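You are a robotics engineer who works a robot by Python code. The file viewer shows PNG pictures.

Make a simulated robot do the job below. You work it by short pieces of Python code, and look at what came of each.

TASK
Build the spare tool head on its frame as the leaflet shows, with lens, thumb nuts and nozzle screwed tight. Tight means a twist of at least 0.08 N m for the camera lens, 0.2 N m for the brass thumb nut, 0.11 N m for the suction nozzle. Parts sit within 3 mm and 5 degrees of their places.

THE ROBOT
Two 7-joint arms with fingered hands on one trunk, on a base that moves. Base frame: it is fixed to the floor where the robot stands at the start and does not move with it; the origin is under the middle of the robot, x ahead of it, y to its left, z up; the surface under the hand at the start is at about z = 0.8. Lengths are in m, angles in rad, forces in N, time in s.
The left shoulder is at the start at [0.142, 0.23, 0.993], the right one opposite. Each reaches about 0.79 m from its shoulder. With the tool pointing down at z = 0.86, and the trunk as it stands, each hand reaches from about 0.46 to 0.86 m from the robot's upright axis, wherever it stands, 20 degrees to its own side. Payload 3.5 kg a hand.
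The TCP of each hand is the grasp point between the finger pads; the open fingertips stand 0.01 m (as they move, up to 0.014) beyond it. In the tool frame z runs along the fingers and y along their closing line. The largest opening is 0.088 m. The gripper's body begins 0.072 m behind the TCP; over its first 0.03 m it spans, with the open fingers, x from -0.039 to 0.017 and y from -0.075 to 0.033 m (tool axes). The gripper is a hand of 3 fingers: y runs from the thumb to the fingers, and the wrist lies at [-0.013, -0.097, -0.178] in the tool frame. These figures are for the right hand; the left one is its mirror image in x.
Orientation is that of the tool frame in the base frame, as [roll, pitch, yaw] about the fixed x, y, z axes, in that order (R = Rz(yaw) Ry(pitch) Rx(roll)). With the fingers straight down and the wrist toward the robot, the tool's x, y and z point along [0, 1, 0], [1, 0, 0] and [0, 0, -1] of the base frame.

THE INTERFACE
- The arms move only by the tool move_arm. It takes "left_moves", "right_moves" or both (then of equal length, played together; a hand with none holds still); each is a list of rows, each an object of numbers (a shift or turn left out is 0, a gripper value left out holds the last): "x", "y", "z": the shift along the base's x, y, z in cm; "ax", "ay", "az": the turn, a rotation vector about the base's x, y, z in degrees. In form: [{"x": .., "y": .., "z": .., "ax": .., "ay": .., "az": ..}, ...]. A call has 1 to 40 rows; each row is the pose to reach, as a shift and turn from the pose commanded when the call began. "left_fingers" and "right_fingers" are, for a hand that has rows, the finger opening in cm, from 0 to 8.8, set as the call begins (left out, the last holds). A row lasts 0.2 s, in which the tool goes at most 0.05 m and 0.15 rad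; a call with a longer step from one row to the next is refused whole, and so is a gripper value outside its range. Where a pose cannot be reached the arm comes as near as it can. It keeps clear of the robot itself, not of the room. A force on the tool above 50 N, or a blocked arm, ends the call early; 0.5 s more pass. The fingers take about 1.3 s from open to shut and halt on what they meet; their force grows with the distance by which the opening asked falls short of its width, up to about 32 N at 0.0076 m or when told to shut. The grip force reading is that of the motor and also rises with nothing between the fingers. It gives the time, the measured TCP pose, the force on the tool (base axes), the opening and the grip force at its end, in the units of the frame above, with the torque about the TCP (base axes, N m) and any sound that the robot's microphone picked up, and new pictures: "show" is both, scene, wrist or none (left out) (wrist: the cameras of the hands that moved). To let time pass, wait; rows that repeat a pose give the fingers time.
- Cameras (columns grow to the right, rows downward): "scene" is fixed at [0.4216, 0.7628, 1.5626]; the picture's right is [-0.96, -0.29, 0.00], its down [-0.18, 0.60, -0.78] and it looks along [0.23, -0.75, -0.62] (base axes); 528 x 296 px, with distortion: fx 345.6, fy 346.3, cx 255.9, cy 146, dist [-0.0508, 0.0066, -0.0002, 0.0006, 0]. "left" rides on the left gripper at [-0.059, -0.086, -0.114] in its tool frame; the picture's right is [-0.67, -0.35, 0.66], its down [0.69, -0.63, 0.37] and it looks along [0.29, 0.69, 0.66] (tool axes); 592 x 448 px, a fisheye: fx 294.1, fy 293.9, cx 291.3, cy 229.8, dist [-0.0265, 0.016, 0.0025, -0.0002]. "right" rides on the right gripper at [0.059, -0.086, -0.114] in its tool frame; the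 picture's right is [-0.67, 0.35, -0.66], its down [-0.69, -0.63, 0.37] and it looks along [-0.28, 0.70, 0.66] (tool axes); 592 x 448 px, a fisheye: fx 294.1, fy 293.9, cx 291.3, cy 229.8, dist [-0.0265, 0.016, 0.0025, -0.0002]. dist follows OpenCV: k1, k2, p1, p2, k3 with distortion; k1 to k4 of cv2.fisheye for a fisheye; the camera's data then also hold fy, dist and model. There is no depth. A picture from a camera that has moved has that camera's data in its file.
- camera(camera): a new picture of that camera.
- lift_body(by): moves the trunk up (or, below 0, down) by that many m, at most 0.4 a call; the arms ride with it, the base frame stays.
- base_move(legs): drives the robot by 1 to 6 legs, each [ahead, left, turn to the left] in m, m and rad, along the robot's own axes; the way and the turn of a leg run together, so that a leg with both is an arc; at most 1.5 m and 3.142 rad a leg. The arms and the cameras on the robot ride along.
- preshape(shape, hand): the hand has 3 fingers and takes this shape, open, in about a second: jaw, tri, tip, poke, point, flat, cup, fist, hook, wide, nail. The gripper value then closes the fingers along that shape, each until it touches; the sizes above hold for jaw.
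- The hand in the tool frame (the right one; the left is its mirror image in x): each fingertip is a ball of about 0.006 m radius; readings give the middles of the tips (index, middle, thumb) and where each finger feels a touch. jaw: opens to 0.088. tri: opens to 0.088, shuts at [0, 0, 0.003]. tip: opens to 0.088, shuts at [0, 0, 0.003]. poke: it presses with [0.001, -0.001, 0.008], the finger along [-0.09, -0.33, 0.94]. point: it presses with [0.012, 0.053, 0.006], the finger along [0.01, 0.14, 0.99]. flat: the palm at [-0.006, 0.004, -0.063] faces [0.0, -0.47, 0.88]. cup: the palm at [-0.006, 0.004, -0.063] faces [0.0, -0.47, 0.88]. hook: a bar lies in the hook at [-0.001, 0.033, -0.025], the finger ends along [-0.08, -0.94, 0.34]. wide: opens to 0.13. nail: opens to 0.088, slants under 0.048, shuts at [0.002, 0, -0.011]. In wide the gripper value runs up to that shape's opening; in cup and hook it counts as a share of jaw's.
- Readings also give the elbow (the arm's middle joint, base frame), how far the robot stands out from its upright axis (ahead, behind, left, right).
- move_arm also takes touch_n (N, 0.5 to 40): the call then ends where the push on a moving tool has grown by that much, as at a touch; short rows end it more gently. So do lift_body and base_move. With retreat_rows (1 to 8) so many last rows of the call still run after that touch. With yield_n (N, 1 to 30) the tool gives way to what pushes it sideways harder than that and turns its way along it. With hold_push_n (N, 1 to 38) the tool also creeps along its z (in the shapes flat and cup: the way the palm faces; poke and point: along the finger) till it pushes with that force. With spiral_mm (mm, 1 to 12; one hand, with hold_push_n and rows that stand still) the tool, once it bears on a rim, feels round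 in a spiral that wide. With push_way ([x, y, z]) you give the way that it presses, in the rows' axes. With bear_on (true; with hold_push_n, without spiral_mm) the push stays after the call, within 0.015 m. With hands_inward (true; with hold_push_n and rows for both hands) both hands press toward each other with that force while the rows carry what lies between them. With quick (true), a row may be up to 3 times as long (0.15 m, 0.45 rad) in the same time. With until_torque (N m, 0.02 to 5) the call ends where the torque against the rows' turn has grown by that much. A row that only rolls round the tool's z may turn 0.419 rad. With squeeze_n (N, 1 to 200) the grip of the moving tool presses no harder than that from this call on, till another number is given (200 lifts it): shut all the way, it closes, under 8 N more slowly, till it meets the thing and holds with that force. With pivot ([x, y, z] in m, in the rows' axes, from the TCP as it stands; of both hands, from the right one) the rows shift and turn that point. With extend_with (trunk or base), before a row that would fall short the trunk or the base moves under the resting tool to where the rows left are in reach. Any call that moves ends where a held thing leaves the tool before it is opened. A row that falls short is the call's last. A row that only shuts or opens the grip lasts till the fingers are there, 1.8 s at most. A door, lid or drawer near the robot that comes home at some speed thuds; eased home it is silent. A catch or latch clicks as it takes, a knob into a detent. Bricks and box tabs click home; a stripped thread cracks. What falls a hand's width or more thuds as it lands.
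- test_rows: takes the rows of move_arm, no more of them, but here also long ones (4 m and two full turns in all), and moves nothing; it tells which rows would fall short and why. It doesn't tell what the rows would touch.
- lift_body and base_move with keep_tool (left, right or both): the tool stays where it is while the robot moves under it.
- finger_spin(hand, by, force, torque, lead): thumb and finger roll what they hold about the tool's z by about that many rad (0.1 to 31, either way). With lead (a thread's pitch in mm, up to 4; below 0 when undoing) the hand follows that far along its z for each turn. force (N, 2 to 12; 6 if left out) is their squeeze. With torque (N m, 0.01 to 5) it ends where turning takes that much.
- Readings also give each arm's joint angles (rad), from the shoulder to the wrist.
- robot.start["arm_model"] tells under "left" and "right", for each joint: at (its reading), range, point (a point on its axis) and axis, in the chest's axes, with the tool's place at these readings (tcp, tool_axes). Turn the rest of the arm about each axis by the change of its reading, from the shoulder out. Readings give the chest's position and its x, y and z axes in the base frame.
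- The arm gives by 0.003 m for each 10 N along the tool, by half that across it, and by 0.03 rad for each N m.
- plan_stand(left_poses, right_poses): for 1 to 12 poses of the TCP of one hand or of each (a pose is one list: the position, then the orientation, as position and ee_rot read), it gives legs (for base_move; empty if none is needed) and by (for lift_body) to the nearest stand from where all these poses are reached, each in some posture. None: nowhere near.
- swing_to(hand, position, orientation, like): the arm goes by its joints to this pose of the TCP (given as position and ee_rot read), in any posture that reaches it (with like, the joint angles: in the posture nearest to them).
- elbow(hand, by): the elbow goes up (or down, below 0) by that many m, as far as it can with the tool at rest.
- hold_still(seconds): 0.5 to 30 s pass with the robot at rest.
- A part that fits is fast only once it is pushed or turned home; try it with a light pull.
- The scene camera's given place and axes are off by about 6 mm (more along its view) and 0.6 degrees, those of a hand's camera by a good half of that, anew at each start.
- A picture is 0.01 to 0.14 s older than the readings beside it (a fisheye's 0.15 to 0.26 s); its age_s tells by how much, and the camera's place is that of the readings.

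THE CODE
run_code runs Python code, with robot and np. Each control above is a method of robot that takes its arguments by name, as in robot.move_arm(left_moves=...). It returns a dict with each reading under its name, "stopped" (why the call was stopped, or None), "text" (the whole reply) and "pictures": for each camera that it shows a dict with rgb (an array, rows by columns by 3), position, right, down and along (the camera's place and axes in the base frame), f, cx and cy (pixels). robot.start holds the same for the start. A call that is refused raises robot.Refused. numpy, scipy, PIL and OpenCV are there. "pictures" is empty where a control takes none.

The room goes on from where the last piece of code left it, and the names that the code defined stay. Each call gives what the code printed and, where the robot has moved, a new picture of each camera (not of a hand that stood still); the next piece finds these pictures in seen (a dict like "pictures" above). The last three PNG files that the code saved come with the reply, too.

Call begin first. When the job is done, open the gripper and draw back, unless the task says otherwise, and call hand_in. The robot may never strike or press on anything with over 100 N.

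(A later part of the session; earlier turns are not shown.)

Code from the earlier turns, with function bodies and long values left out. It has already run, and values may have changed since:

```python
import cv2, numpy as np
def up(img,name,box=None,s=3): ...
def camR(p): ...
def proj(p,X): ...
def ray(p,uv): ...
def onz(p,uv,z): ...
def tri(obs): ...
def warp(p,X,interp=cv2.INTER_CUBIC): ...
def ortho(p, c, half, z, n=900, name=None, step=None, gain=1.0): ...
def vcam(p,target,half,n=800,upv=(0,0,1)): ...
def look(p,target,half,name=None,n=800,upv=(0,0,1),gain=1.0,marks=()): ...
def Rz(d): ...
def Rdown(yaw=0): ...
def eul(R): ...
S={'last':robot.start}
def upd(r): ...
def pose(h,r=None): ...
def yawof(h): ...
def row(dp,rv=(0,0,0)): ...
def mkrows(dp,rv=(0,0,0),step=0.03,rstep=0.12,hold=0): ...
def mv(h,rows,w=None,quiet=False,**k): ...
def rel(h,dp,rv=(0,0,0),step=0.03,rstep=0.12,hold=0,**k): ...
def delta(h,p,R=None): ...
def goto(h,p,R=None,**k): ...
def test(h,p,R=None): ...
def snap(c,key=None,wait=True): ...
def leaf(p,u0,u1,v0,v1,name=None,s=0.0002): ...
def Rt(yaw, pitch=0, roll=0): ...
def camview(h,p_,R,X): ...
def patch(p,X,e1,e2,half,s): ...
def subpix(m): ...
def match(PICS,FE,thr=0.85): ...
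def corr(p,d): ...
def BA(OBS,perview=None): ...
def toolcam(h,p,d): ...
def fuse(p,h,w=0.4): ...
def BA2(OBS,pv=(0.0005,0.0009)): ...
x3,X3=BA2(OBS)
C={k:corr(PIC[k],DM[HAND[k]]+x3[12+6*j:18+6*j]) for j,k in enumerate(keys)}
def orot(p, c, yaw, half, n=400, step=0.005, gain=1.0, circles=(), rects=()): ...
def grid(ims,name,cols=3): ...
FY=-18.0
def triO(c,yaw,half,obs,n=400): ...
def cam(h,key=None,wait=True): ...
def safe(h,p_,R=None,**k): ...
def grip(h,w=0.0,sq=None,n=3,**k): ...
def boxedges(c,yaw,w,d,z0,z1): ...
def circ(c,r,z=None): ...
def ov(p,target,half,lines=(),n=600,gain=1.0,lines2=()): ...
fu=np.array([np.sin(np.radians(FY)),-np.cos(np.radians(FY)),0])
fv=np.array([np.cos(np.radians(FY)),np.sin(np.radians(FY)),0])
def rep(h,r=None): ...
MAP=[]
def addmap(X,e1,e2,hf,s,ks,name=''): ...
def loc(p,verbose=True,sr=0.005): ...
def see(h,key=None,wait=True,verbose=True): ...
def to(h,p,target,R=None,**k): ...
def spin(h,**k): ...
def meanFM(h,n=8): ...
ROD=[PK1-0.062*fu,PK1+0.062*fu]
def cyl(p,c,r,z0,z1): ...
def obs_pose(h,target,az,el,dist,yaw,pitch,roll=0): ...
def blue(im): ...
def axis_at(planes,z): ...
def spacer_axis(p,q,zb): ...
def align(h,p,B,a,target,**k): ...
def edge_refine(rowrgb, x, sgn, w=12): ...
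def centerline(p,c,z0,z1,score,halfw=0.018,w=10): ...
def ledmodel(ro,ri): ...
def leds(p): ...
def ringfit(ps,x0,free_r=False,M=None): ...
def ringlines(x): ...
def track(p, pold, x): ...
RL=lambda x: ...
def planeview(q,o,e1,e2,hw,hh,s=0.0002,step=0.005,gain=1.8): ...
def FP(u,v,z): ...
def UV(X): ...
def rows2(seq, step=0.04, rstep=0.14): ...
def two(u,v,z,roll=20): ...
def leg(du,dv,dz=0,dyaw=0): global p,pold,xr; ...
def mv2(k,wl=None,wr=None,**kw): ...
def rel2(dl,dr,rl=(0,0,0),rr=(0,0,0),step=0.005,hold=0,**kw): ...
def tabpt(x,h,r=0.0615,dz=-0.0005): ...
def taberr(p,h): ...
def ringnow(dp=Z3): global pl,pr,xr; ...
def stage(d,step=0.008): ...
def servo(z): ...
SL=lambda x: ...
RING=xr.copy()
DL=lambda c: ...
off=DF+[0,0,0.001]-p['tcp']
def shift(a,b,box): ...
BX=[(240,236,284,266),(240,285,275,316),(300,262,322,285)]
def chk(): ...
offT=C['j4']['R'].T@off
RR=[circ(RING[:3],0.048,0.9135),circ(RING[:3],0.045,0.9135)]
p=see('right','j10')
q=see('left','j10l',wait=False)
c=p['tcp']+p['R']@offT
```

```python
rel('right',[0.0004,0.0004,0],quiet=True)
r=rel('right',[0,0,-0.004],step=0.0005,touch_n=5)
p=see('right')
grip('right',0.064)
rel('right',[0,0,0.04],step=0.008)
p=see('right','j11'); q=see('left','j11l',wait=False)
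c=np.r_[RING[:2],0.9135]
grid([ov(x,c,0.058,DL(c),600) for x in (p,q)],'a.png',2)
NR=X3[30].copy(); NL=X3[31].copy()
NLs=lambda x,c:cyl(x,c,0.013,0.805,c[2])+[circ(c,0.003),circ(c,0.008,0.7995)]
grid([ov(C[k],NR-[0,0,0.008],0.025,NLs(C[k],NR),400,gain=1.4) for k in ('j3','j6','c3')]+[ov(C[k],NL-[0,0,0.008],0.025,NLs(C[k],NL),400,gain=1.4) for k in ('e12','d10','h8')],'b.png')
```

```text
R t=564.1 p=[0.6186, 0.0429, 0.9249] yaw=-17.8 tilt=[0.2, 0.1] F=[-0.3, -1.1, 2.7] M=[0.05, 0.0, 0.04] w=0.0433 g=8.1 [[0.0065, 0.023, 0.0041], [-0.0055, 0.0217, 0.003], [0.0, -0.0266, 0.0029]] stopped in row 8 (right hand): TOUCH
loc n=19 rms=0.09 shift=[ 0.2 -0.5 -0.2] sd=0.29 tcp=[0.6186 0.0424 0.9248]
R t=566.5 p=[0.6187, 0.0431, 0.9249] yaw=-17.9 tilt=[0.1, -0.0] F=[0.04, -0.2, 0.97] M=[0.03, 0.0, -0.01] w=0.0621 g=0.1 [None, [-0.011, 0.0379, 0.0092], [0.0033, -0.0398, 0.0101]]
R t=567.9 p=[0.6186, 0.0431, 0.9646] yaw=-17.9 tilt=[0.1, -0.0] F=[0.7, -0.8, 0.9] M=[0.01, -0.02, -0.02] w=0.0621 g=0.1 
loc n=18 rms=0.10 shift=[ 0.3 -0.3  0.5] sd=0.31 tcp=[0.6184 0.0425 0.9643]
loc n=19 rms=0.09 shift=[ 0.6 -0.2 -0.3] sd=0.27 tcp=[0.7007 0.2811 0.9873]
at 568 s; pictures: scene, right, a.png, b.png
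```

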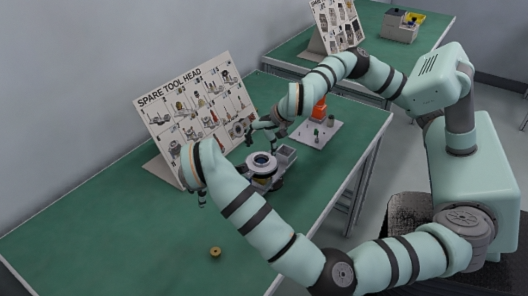

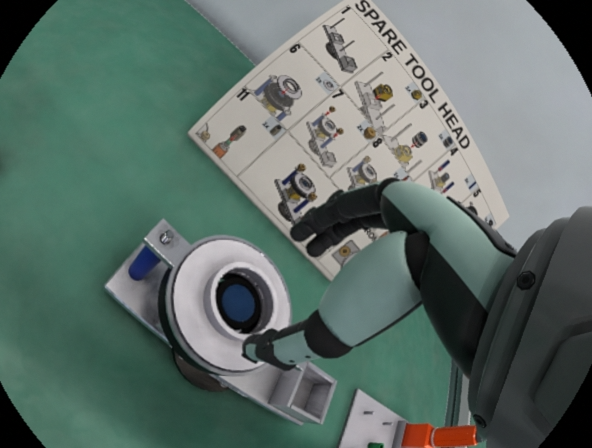

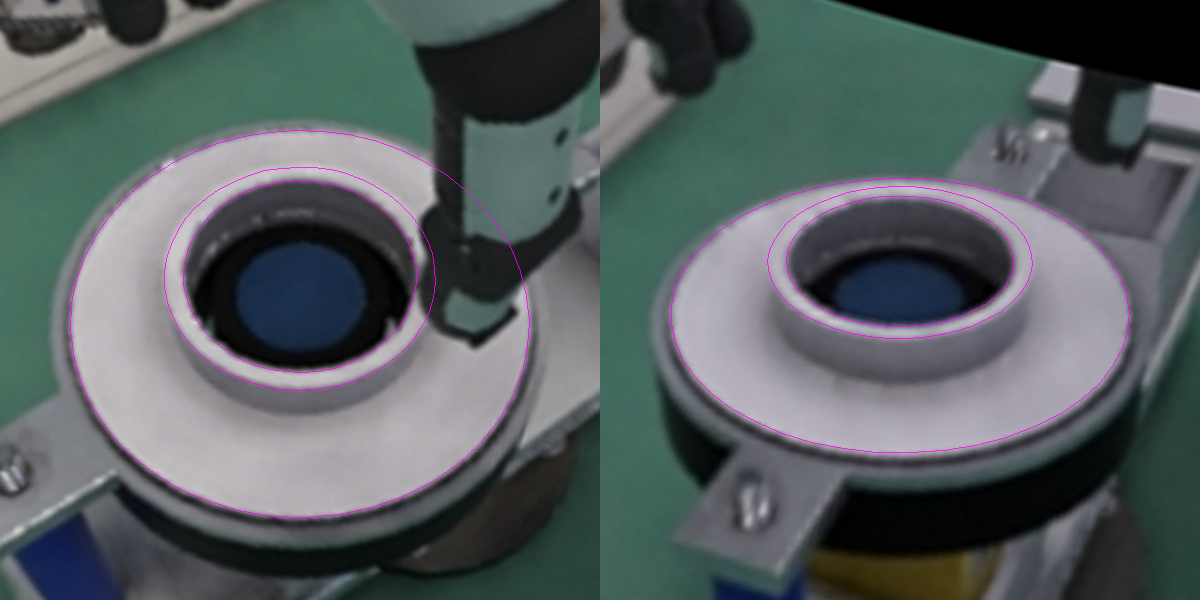

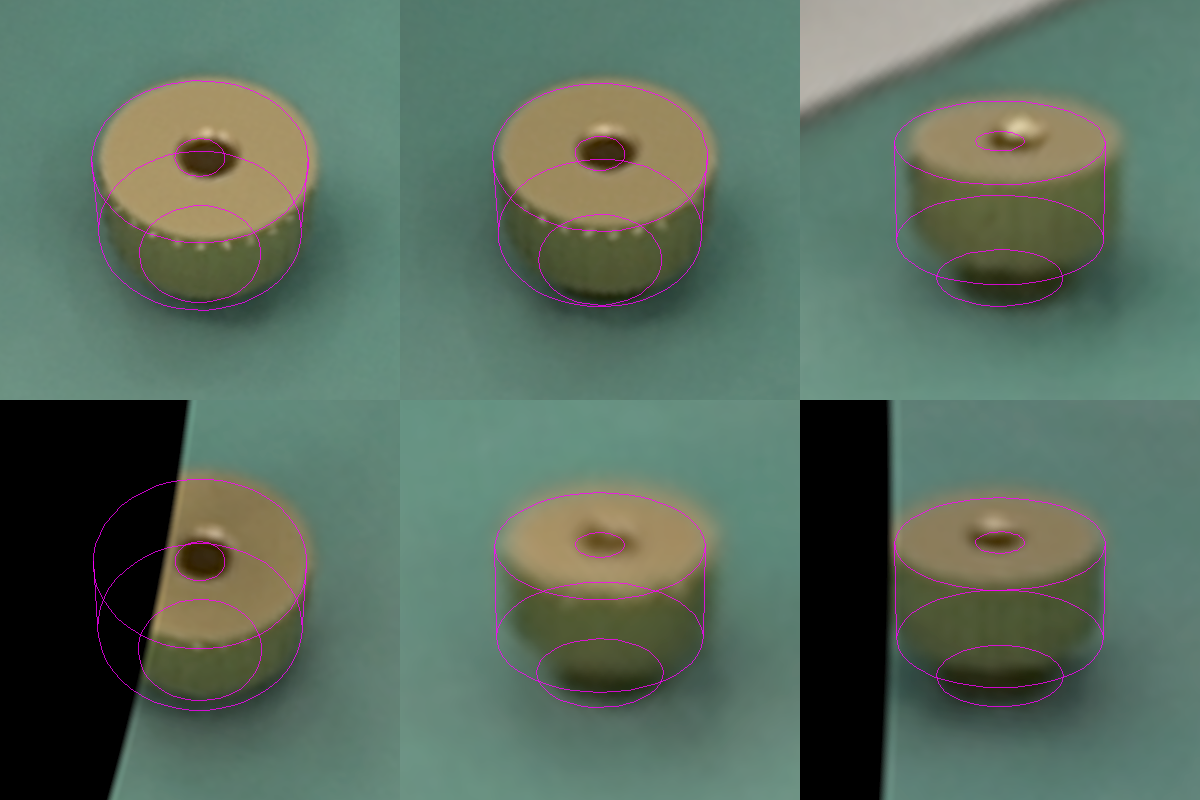

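```python
safe('right',[0.60,-0.15,1.04],Rt(0))
upd(robot.preshape(shape='tri',hand='left'))
safe('left',[NL[0],NL[1],0.90],Rt(FY),w=0.042,step=0.02)
p=see('left','k0')
to('left',p,[NL[0],NL[1],0.85],Rt(FY),step=0.01)
p=see('left','k1')
NL[2]=0.8195
grid([orot(C[k],NL,FY,0.02,400,circles=[0.013,0.003]) for k in ('k0','k1','l4','d4l','e8l','e8')],'a.png')
```

```text
R t=570.4 p=[0.6008, -0.1512, 1.0396] yaw=-0.4 tilt=[-0.1, -0.4] F=[0.0, 0.9, -0.6] M=[0.03, 0.02, 0.01] w=0.0621 g=0.0 
L t=572.9 p=[0.6612, 0.2949, 0.8994] yaw=-17.8 tilt=[0.3, -0.1] F=[0.0, -0.2, -0.4] M=[-0.03, 0.0, 0.03] w=0.0398 g=0.0 
loc n=3 rms=0.04 shift=[ 0.8 -1.5  0.1] sd=0.27 tcp=[0.6618 0.2943 0.8995]
L t=574.8 p=[0.661, 0.2964, 0.8484] yaw=-17.8 tilt=[-0.3, -0.2] F=[-1.1, -0.2, 0.2] M=[-0.01, 0.01, 0.02] w=0.0414 g=0.0 
loc n=2 rms=0.01 shift=[ 0.9 -0.  -0.2] sd=0.26 tcp=[0.6618 0.2941 0.8499]
at 575 s; pictures: scene, right, left, a.png
```

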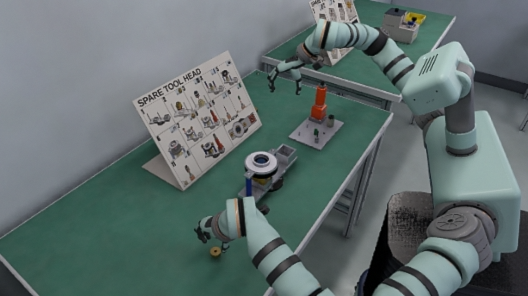

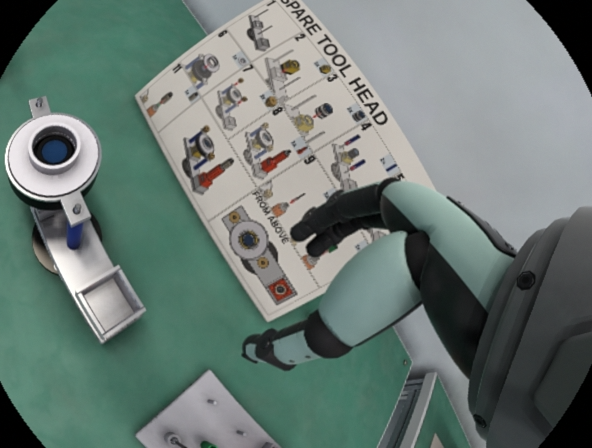

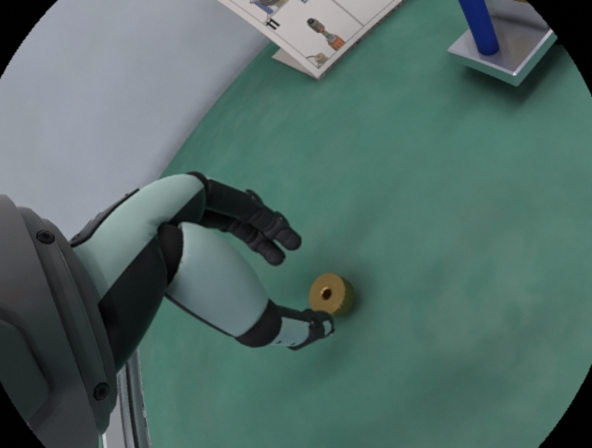

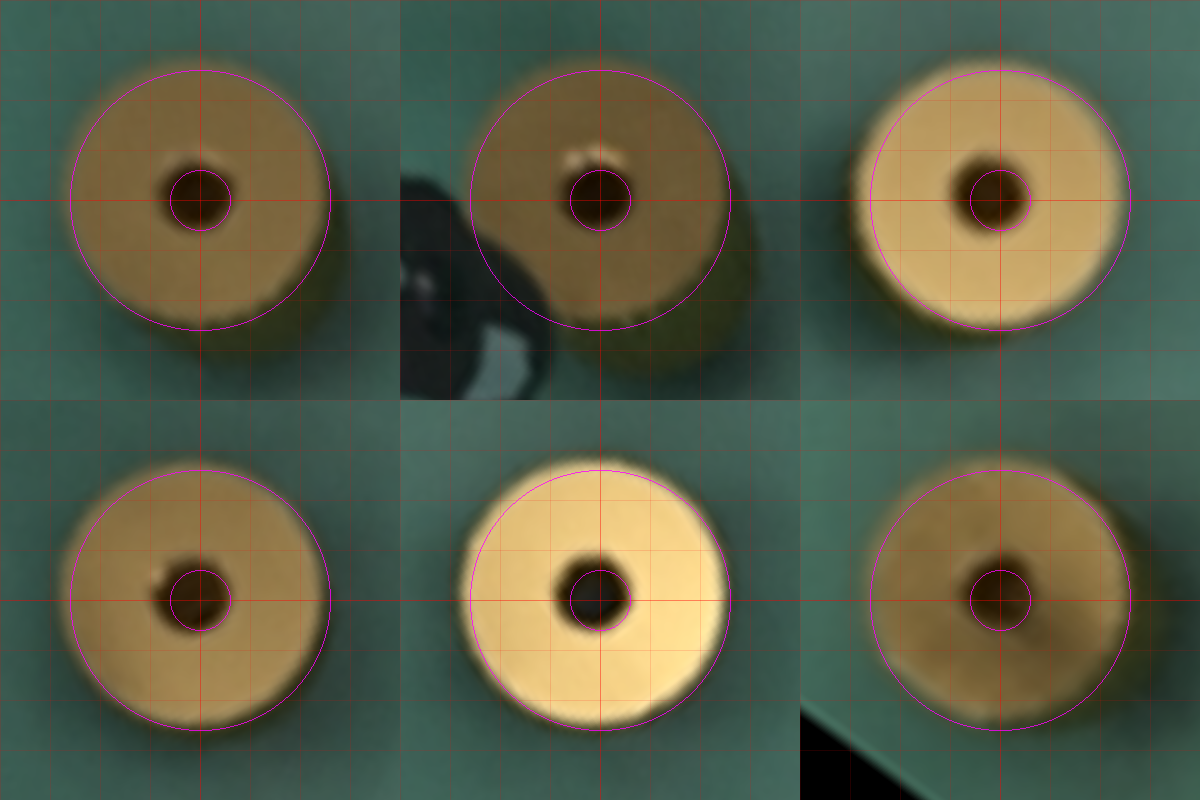

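```python
NL=NL-0.0006*fu+0.0007*fv
to('left',p,[NL[0],NL[1],0.822],Rt(FY),step=0.005,touch_n=3)
p=see('left','k2')
to('left',p,[NL[0],NL[1],0.8165],Rt(FY),step=0.003,touch_n=3)
p=see('left','k3')
MAP[:]=[m for m in MAP if m['name']!='nutL']
r=grip('left',0,9,n=5); print(r['left_fingertips'])
p4=see('left','k4')
rel('left',[0,0,0.008],step=0.003,hold=1)
rel('left',[0,-0.03,0.002],step=0.01,hold=2)
p=see('left','k5')
def nutL(x,c): return cyl(x,c,0.013,c[2]-0.012,c[2])+[circ(c,0.0037),circ(c,0.008,c[2]-0.02)]
offN=C['k3']['R'].T@(NL-C['k3']['tcp']); print(offN)
grid([ov(x,x['tcp'],0.025,nutL(x,x['tcp']+x['R']@offN),400,gain=1.4) for x in (C['k3'],p4,p)],'a.png')
```

```text
L t=576.9 p=[0.6613, 0.2973, 0.8221] yaw=-17.9 tilt=[-0.4, 0.5] F=[0.7, 0.2, 0.8] M=[-0.01, 0.0, 0.0] w=0.0414 g=0.0 
loc: none
L t=578.3 p=[0.6618, 0.2946, 0.8149] yaw=-18.4 tilt=[0.1, 0.2] F=[-0.1, 0.6, 1.1] M=[-0.03, 0.04, 0.01] w=0.0414 g=0.1 
loc n=1 rms=0.01 shift=[ 0.6 -0.6  0.5] sd=0.44 tcp=[0.6619 0.2942 0.816 ]
L t=581.0 p=[0.6622, 0.2949, 0.8147] yaw=-18.4 tilt=[0.4, -0.3] F=[0.07, 0.04, 0.13] M=[0.05, 0.03, -0.02] w=0.0195 g=8.8 [[-0.0047, 0.0113, 0.003], [0.0062, 0.012, 0.0028], [0.0012, -0.0131, 0.0016]]
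[[-0.0067, 0.0135, 0.0033], [0.0072, 0.0154, 0.0027], [-0.0002, -0.018, 0.0026]]
loc: none
L t=582.5 p=[0.6624, 0.2957, 0.8237] yaw=-18.4 tilt=[0.4, -0.3] F=[0.0, 0.5, -0.2] M=[0.02, -0.03, 0.0] w=0.0192 g=8.6 [[-0.005, 0.0094, 0.0026], [0.0063, 0.0112, 0.002], [0.0011, -0.0131, 0.0017]]
L t=583.7 p=[0.6626, 0.2652, 0.8252] yaw=-18.4 tilt=[0.4, -0.3] F=[-0.01, -0.01, -0.64] M=[0.01, 0.0, 0.02] w=0.0192 g=9.0 [[-0.005, 0.0101, 0.0035], [0.0057, 0.0115, 0.0027], [0.0009, -0.0133, 0.0022]]
loc n=2 rms=0.02 shift=[-0.1 -0.9  0.5] sd=0.56 tcp=[0.6625 0.2649 0.8258]
[ 1.16984781e-03  3.11424365e-07 -3.46968153e-03]
at 584 s; pictures: scene, left, a.png
```

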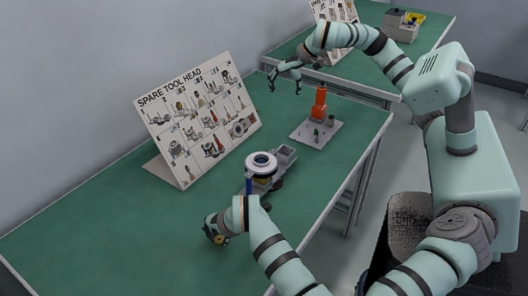

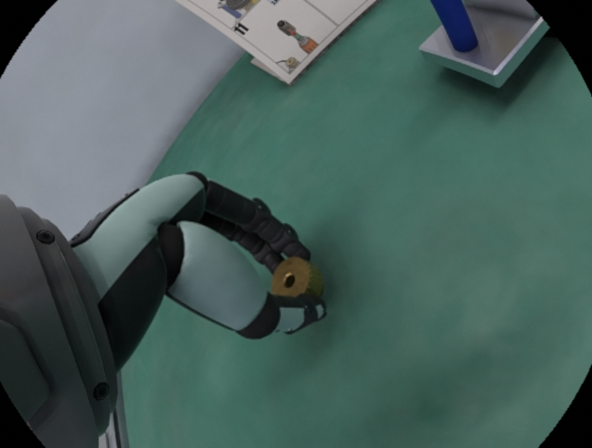

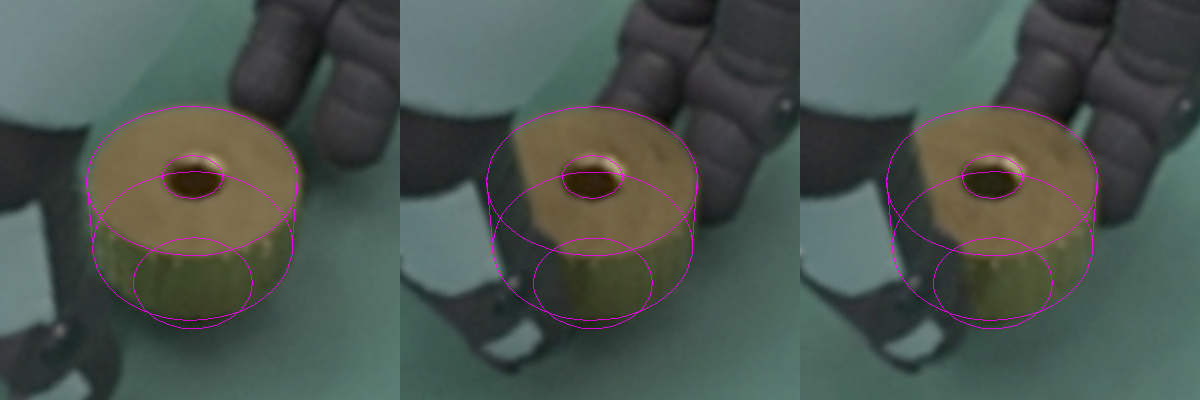

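```python
p_,R=obs_pose('right',ROD[0]+[0,0,0.005],58,12,0.3,33,-35,0); print(p_,camview('right',p_,R,ROD[0]))
safe('right',p_+[0,0,0.04],R,w=0.02,step=0.025)
safe('right',p_,R,step=0.015)
safe('left',[0.662,0.255,0.955],Rt(-25),step=0.015)
safe('left',[ROD[0][0],ROD[0][1],0.955],Rt(-30),step=0.015)
p=see('left','k6')
tg=np.array([ROD[0][0],ROD[0][1],0.9195+0.004+0.02])
to('left',p,tg-p['R']@offN,Rt(-30),step=0.004)
p=see('left','k7'); q=see('right','k7r',wait=False); c=p['tcp']+p['R']@offN; print(c-ROD[0])
grid([ov(x,ROD[0]+[0,0,0.01],0.025,nutL(x,c),600,gain=1.4,lines2=cyl(x,ROD[0],0.0025,0.912,0.9195)) for x in (p,q)],'a.png',2)
```

```text
[ 0.6275489  -0.12230099  0.94231775] (array([ 0.481, -0.147,  0.986]), array([125., 102.]))
R t=586.2 p=[0.6277, -0.1216, 0.9828] yaw=33.5 tilt=[18.9, -29.0] F=[-0.5, 0.0, -0.2] M=[0.03, 0.02, 0.0] w=0.0199 g=0.1 
R t=587.5 p=[0.6268, -0.1236, 0.9409] yaw=32.6 tilt=[19.1, -29.6] F=[-0.3, -0.1, 0.2] M=[0.0, -0.01, -0.02] w=0.0195 g=0.2 
L t=589.8 p=[0.663, 0.2541, 0.9564] yaw=-24.6 tilt=[0.2, 0.1] F=[-0.2, 0.2, 0.1] M=[0.01, 0.03, 0.0] w=0.0192 g=9.3 [[-0.0054, 0.0102, 0.003], [0.0077, 0.0119, 0.0034], [0.0016, -0.0133, 0.0015]]
L t=593.1 p=[0.6352, 0.1031, 0.9542] yaw=-30.2 tilt=[-0.3, -0.0] F=[-0.2, 0.4, -0.9] M=[0.0, 0.01, 0.0] w=0.0186 g=9.7 [[-0.0048, 0.0103, 0.003], [0.007, 0.0117, 0.0031], [0.0009, -0.0123, 0.0033]]
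loc n=19 rms=0.04 shift=[-0.8 -0.3  0.5] sd=0.28 tcp=[0.6348 0.1034 0.9549]
L t=594.7 p=[0.6365, 0.102, 0.9394] yaw=-30.2 tilt=[-0.2, 0.1] F=[-0.2, 0.5, 0.1] M=[-0.01, 0.03, 0.03] w=0.0186 g=9.0 [[-0.0057, 0.0098, 0.003], [0.007, 0.0109, 0.003], [-0.0003, -0.0131, 0.003]]
loc n=19 rms=0.05 shift=[-0.1 -0.8  0.8] sd=0.31 tcp=[0.6365 0.1013 0.9397]
loc n=16 rms=0.05 shift=[ 0.3 -1.1 -0.1] sd=0.28 tcp=[ 0.6266 -0.1248  0.9405]
[8.55594898e-05 2.90651949e-04 2.41335820e-02]
at 595 s; pictures: scene, right, left, a.png
```

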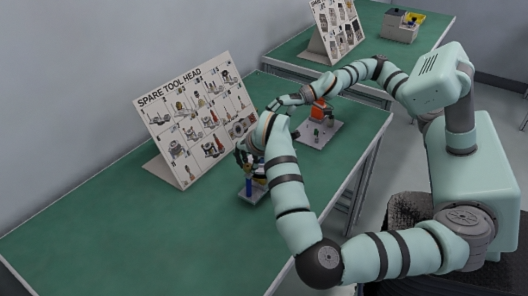

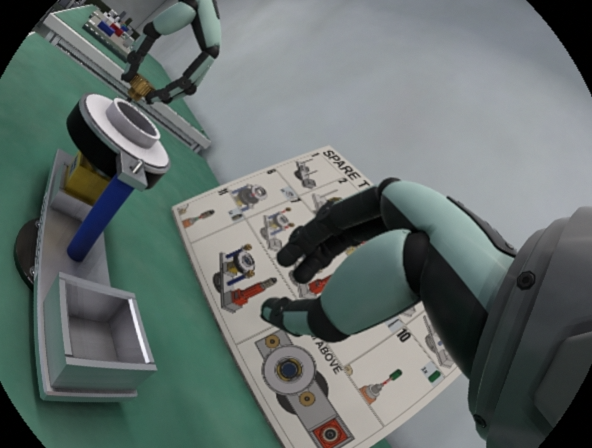

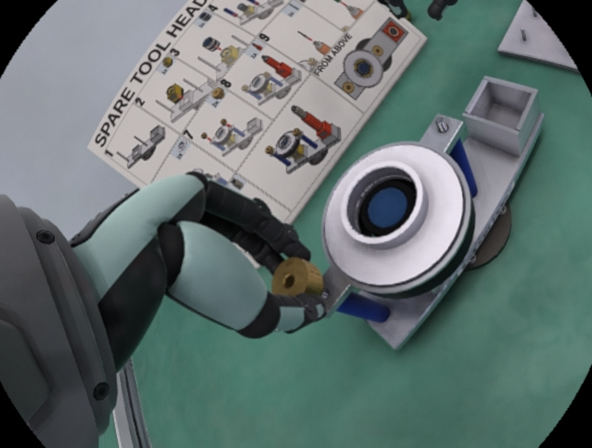

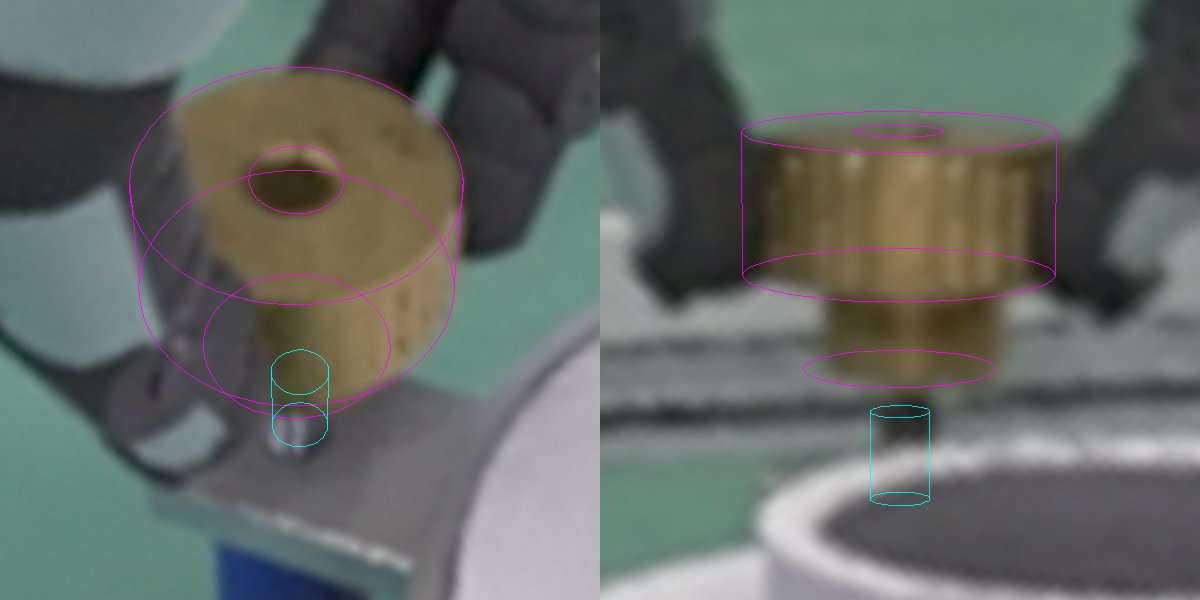

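```python
rel('left',[-0.0004,0.0002,-0.001],quiet=True)
r=rel('left',[0,0,-0.009],step=0.001,touch_n=3)
p=see('left','k8'); q=see('right','k8r',wait=False); c=p['tcp']+p['R']@offN; print(c-ROD[0]); rep('left')
grid([ov(x,ROD[0]+[0,0,0.01],0.025,nutL(x,c),600,gain=1.4,lines2=cyl(x,ROD[0],0.0025,0.912,0.9195)) for x in (p,q)],'a.png',2)
```

```text
L t=597.8 p=[0.6359, 0.1003, 0.9336] yaw=-30.2 tilt=[-0.3, -0.0] F=[-0.9, -1.3, -0.1] M=[-0.02, 0.01, -0.02] w=0.0196 g=9.4 [[-0.0047, 0.0097, 0.0036], [0.0063, 0.011, 0.0029], [0.001, -0.013, 0.001]] stopped in row 8 (left hand): TOUCH
loc n=19 rms=0.05 shift=[-0.7  0.2 -0. ] sd=0.27 tcp=[0.6358 0.101  0.9337]
loc n=16 rms=0.05 shift=[ 0.4 -1.2 -0.2] sd=0.28 tcp=[ 0.6266 -0.125   0.9405]
[-6.42168298e-04 -2.68864730e-05  1.81441597e-02]
L t=598.3 p=[0.6359, 0.1003, 0.9336] yaw=-30.2 tilt=[-0.3, -0.0] F=[0.09, -0.61, -0.06] M=[0.0, -0.01, 0.0] w=0.0196 g=8.6 [[-0.0053, 0.0109, 0.0029], [0.0061, 0.0111, 0.003], [0.001, -0.0126, 0.0023]]
at 598 s; pictures: scene, left, a.png
```

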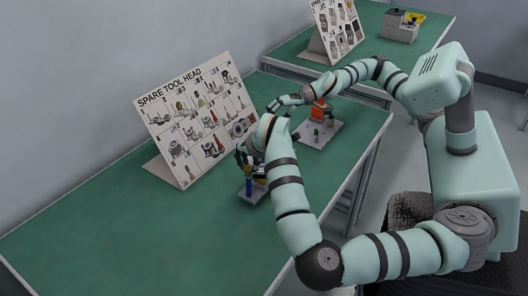

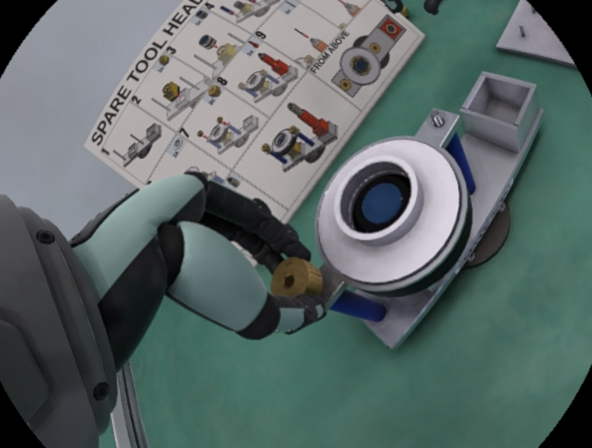

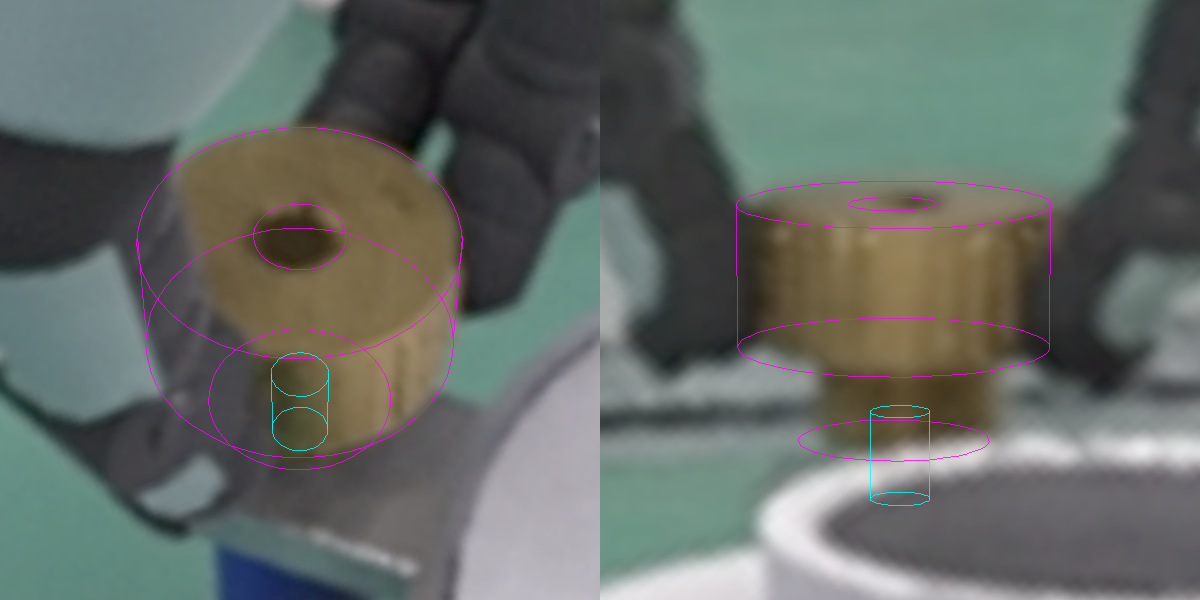

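```python
pv=p['R']@offN; pv[2]=0
r=rel('left',[0,0,0],[0,0,np.radians(-45)],rstep=0.08,hold_push_n=3,until_torque=0.15,pivot=[float(v) for v in pv])
p=see('left','k9'); c=p['tcp']+p['R']@offN; print(c-ROD[0])
grip('left',0.04)
rel('left',[0,0,0.03],step=0.008)
goto('left',None,Rt(-25))
upd(robot.preshape(shape='tip',hand='left'))
grip('left',0.037,n=1)
p=see('left','k10'); q=see('right','k10r',wait=False)
c=np.r_[ROD[0][:2],0.937]
grid([ov(x,ROD[0]+[0,0,0.01],0.025,nutL(x,c),600,gain=1.4) for x in (p,q)],'a.png',2)
```

```text
L t=600.7 p=[0.6356, 0.1012, 0.9339] yaw=-74.9 tilt=[-0.0, 0.0] F=[1.0, -1.3, 2.2] M=[-0.05, 0.01, 0.03] w=0.0197 g=9.0 [[-0.006, 0.0099, 0.0032], [0.0061, 0.0117, 0.0023], [-0.0003, -0.0129, 0.002]]
loc n=12 rms=0.09 shift=[0.6 0.3 0. ] sd=0.32 tcp=[0.6351 0.1021 0.9335]
[-0.00072171  0.00034907  0.01797785]
L t=603.0 p=[0.6364, 0.1016, 0.9319] yaw=-74.9 tilt=[-0.0, 0.0] F=[-0.15, -0.41, 0.51] M=[-0.01, 0.03, -0.01] w=0.0388 g=0.0 
L t=604.1 p=[0.6346, 0.1014, 0.963] yaw=-74.9 tilt=[-0.1, 0.1] F=[0.0, -0.1, 0.3] M=[0.02, 0.01, -0.02] w=0.0388 g=0.0 
L t=606.1 p=[0.6345, 0.1027, 0.9619] yaw=-25.1 tilt=[0.1, -0.0] F=[0.7, -0.5, -0.5] M=[-0.02, 0.01, 0.04] w=0.0388 g=0.0 
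L t=608.7 p=[0.6346, 0.1028, 0.9619] yaw=-25.2 tilt=[0.1, 0.0] F=[-0.11, -0.08, -0.02] M=[0.0, 0.02, -0.02] w=0.0369 g=0.0 
loc n=19 rms=0.04 shift=[ 0.2 -0.5  0.5] sd=0.29 tcp=[0.6352 0.1024 0.9628]
loc n=16 rms=0.05 shift=[ 0.4 -1.2 -0.2] sd=0.29 tcp=[ 0.6267 -0.1248  0.9405]
at 609 s; pictures: scene, left, a.png
```

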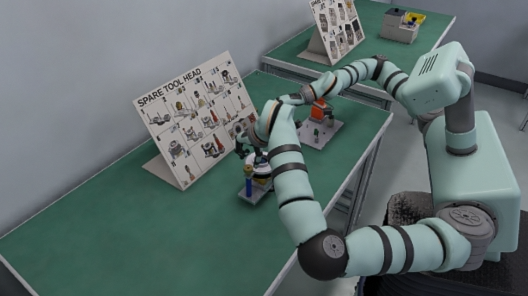

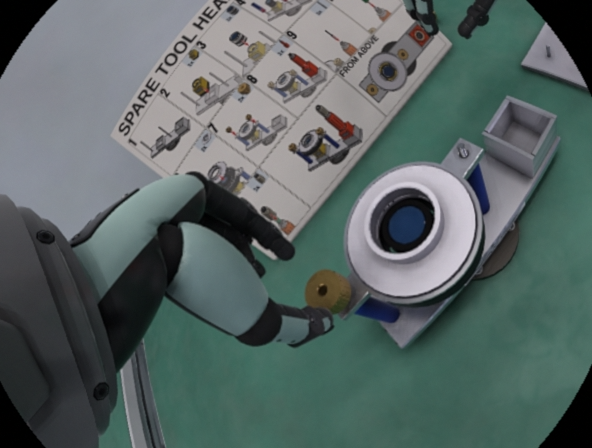

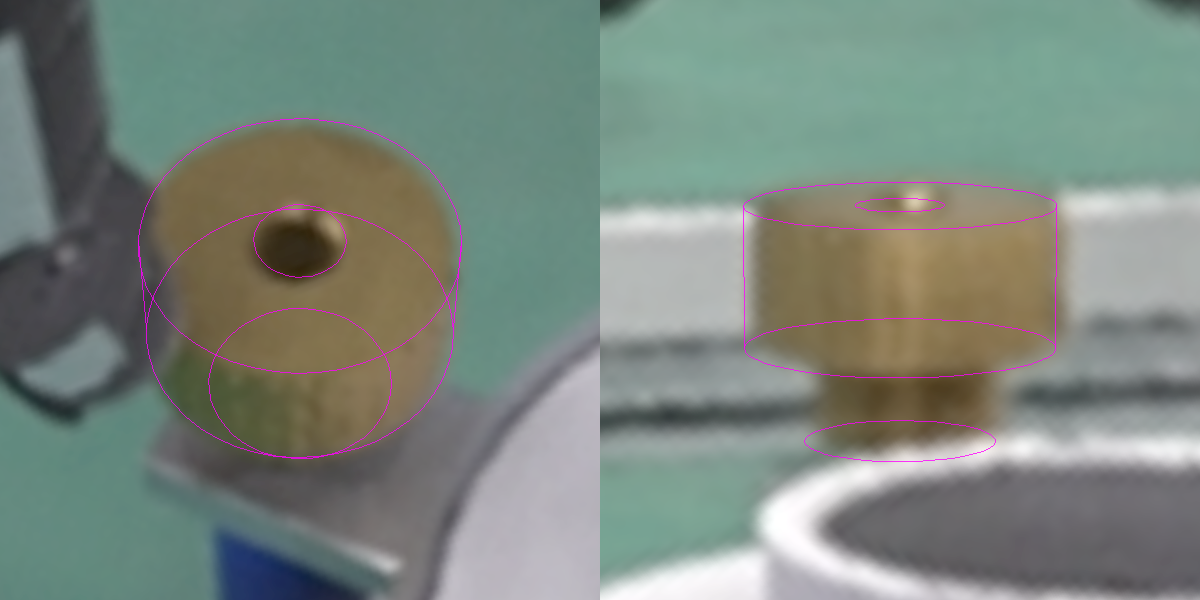

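```python
to('left',p,np.r_[ROD[0][:2],0.9335],Rt(-25),step=0.004,touch_n=4)
p=see('left','k11')
d=np.r_[ROD[0][:2],0.9335]-p['tcp']
if np.linalg.norm(d)>0.0007: rel('left',d)
r=spin('left',by=12.6,force=6,torque=0.26,lead=1.0)
p=see('left','k12'); q=see('right','k12r',wait=False)
grid([ov(x,ROD[0]+[0,0,0.01],0.025,nutL(x,c),600,gain=1.4) for x in (p,q)],'a.png',2)
```

```text
L t=611.2 p=[0.6371, 0.1013, 0.9325] yaw=-25.2 tilt=[0.1, -0.1] F=[0.0, 0.2, 1.1] M=[0.0, -0.01, 0.01] w=0.0381 g=0.2 
loc n=19 rms=0.04 shift=[ 0.3 -0.4  0.2] sd=0.27 tcp=[0.6376 0.1012 0.9329]
L t=612.1 p=[0.6368, 0.1021, 0.9334] yaw=-25.2 tilt=[0.1, -0.1] F=[0.1, -0.6, -0.2] M=[0.01, 0.0, 0.0] w=0.0381 g=0.1 
L t=656.5 p=[0.6366, 0.1027, 0.9318] yaw=-25.2 tilt=[0.1, 0.0] F=[-0.55, 0.09, -0.06] M=[0.02, 0.03, -0.01] w=0.0320 g=0.1  fingers rolled: 12.584 strokes: 21
loc n=19 rms=0.04 shift=[-0.3  0.3 -0.4] sd=0.28 tcp=[0.6362 0.103  0.9311]
loc n=16 rms=0.05 shift=[ 0.4 -1.1 -0.2] sd=0.29 tcp=[ 0.6266 -0.1248  0.9405]
at 657 s; pictures: scene, left, a.png
```

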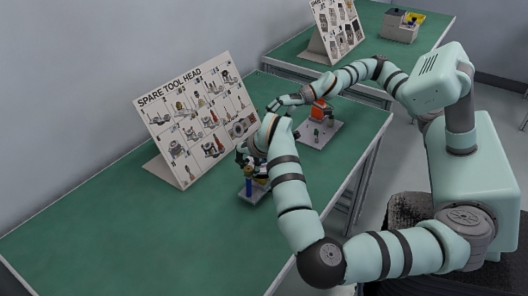

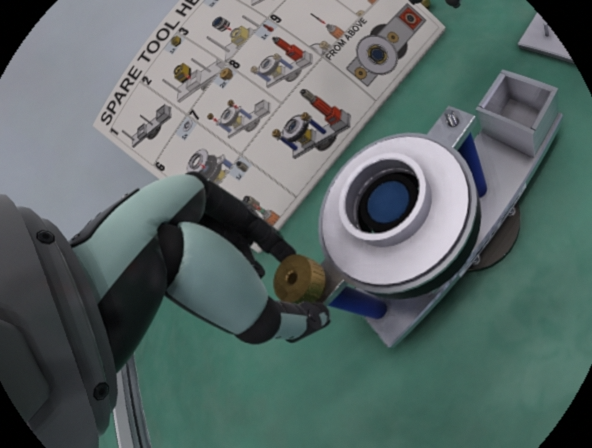

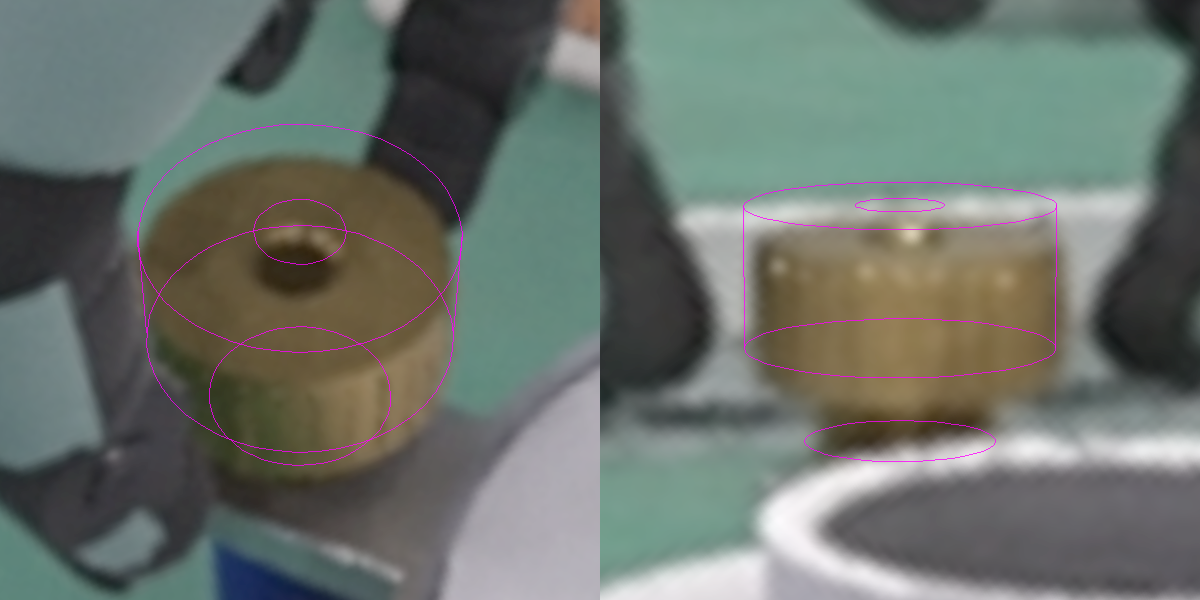

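```python
rel('left',[0.0005,-0.0005,-0.001],quiet=True)
r=spin('left',by=14,force=6,torque=0.26,lead=1.3)
p=see('left','k13'); q=see('right','k13r',wait=False)
c=np.r_[ROD[0][:2],0.932]
grid([ov(x,ROD[0]+[0,0,0.005],0.025,nutL(x,c),600,gain=1.4) for x in (p,q)],'a.png',2)
```

```text
L t=719.4 p=[0.6253, 0.1008, 0.9281] yaw=-116.6 tilt=[-0.6, -0.2] F=[-1.7, 0.7, 1.3] M=[-0.02, 0.05, 0.0] w=0.0120 g=9.0 [[0.001, 0.0028, 0.0027], None, [0.001, -0.0182, 0.0034]] heard: pop fingers rolled: 13.875 strokes: 20 stopped: it has come off its thread and is still held
loc n=2 rms=0.04 shift=[0.8 0.  0.4] sd=0.56 tcp=[0.6258 0.1    0.9288]
loc n=16 rms=0.06 shift=[ 0.5 -1.1 -0.2] sd=0.29 tcp=[ 0.6266 -0.1247  0.9406]
at 720 s; pictures: scene, left, a.png
```

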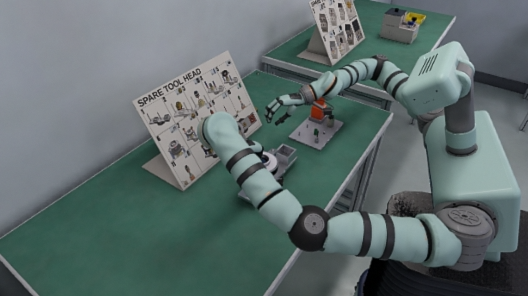

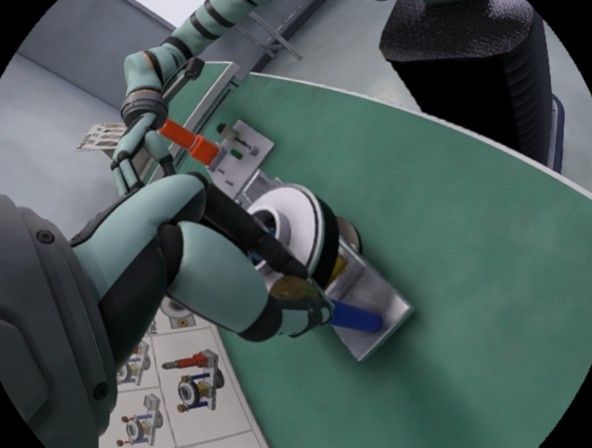

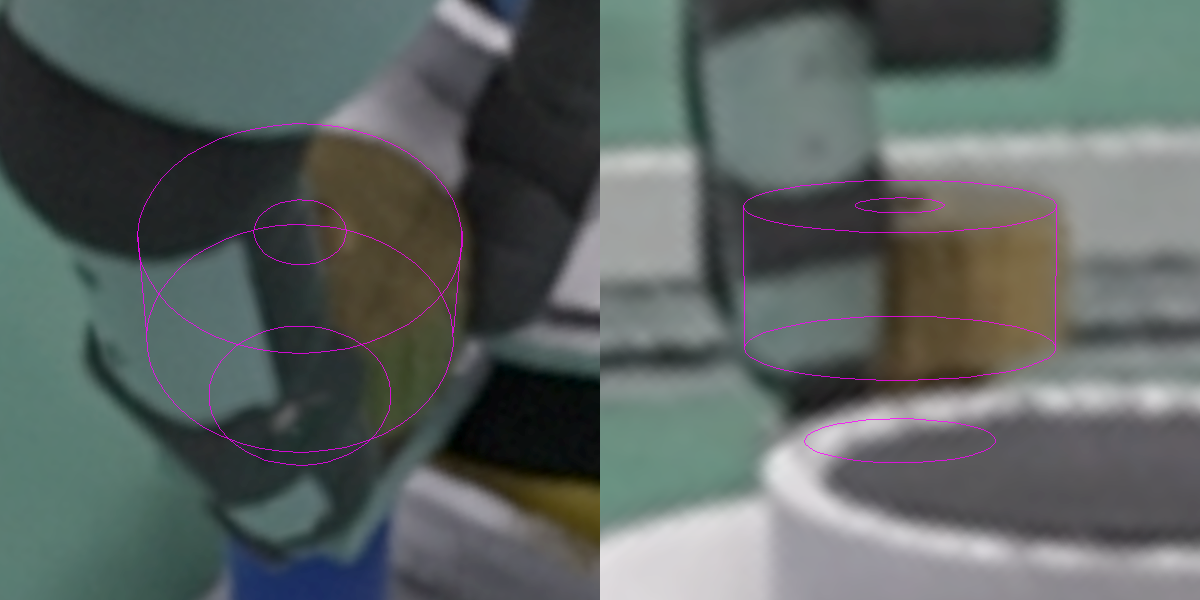

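```python
print(r['text'])
dc=np.r_[RING[:2],0.9135]
grid([ov(q,dc,0.08,DL(dc)+nutL(q,c),600,gain=1.3),ov(C['k12r'],dc,0.08,DL(dc)+nutL(q,c),600,gain=1.3)],'a.png',2)
grid([ov(p,dc,0.09,DL(dc)+nutL(p,c),800,gain=1.3)],'b.png',1)
```

```text
t: 719.4
left_position: [0.6253, 0.1008, 0.9281]
left_ee_rot: [3.134, -0.007, -0.465]
left_ft_force: [-1.7, 0.7, 1.3]
left_moment: [-0.02, 0.05, 0.0]
left_gripper_width: 0.012
left_grasp_force: 9.0
left_shape: tip
left_fingertips: [[-0.0011, 0.0062, 0.0028], [0.0072, -0.0021, -0.0495], [-0.0017, -0.021, 0.0028]]
left_touch: [[0.001, 0.0028, 0.0027], -, [0.001, -0.0182, 0.0034]]
left_joint angles: [1.848, 0.726, -0.789, 0.958, 2.793, -2.285, -0.41]
left_elbow: [0.4365, 0.3041, 1.0088]
right_position: [0.6266, -0.124, 0.9408]
right_ee_rot: [2.527, -0.005, 2.144]
right_ft_force: [0.0, -0.1, -0.3]
right_moment: [-0.03, -0.02, -0.04]
right_gripper_width: 0.0195
right_grasp_force: 0.1
right_shape: tri
right_fingertips: [[0.0072, 0.0154, 0.0034], [-0.0076, 0.0154, 0.0045], [0.0, -0.0159, 0.0024]]
right_joint angles: [1.555, 1.391, -0.946, 2.119, 0.984, -0.77, 1.185]
right_elbow: [0.32, -0.4746, 1.0056]
trunk travel left (down, up): [-0.079, 0.376]
robot x, y, heading: [-0.0001, -0.0026, 0.0]
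stands out: [0.73, 0.243, 0.381, 0.538]
chest position: [0.0839, -0.0001, 0.9827]
chest axes: [[0.9306, 0.0001, -0.3661], [0.0, 1.0, 0.0003], [0.3661, -0.0003, 0.9306]]
heard: pop
fingers rolled: 13.875
strokes: 20
stopped: it has come off its thread and is still held
at 720 s; pictures: a.png, b.png
```

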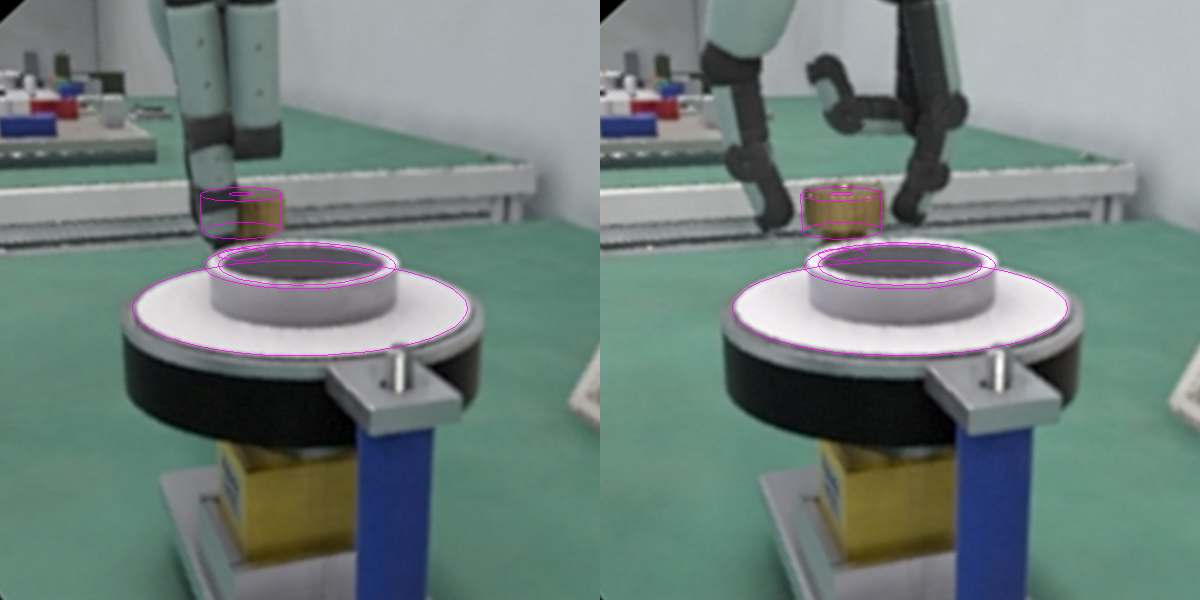

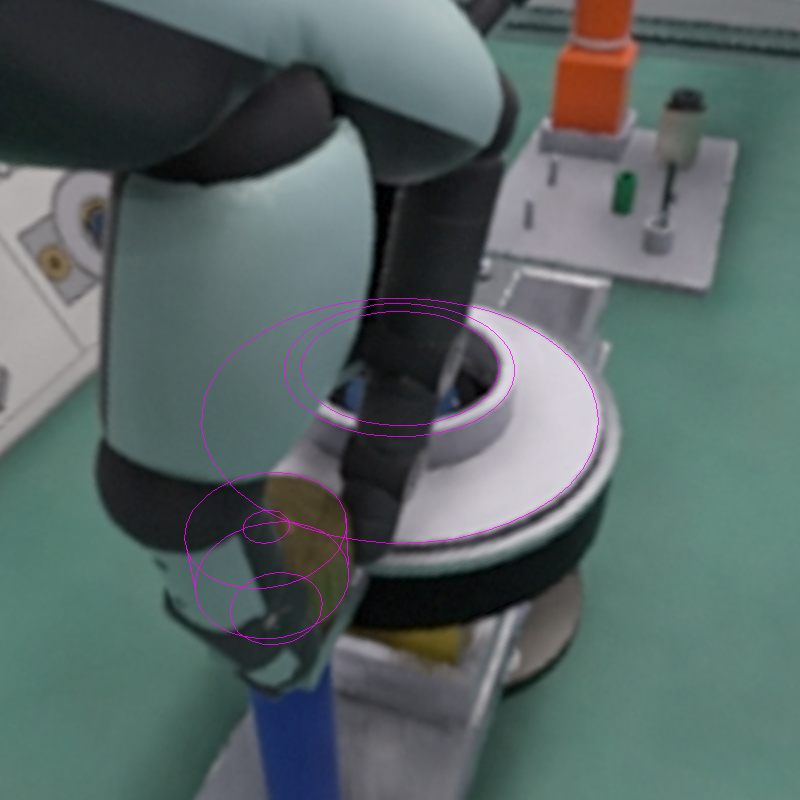

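```python
rel('left',p['R']@np.array([0,-0.005,0]),w=0.034,step=0.001,hold=2)
rel('left',[0,0,0.035],step=0.005,touch_n=5)
safe('left',[ROD[0][0],ROD[0][1],0.97],Rt(-20))
p=see('left','k14'); q=see('right','k14r',wait=False)
grid([ov(x,ROD[0]+[0,0,0.005],0.025,nutL(x,c),600,gain=1.4) for x in (p,q)],'a.png',2)
grid([ov(x,dc,0.06,DL(dc),600,gain=1.2) for x in (p,q)],'b.png',2)
```

```text
L t=722.3 p=[0.6279, 0.1048, 0.9282] yaw=-116.8 tilt=[-0.4, -0.2] F=[-0.32, -0.01, 0.02] M=[-0.05, 0.0, 0.01] w=0.0357 g=0.1 
L t=724.3 p=[0.6275, 0.1039, 0.9619] yaw=-116.8 tilt=[-0.4, -0.2] F=[0.8, 0.0, -0.1] M=[0.0, 0.01, -0.03] w=0.0356 g=0.1 
L t=727.8 p=[0.6372, 0.1021, 0.9715] yaw=-19.9 tilt=[-0.1, -0.4] F=[0.7, -0.4, -0.1] M=[0.02, 0.02, 0.01] w=0.0356 g=0.1 
loc n=21 rms=0.05 shift=[-0.1 -0.  -0.2] sd=0.29 tcp=[0.6373 0.1025 0.9716]
loc n=16 rms=0.05 shift=[ 0.5 -1.1 -0.3] sd=0.29 tcp=[ 0.6267 -0.1248  0.9405]
at 728 s; pictures: scene, left, a.png, b.png
```

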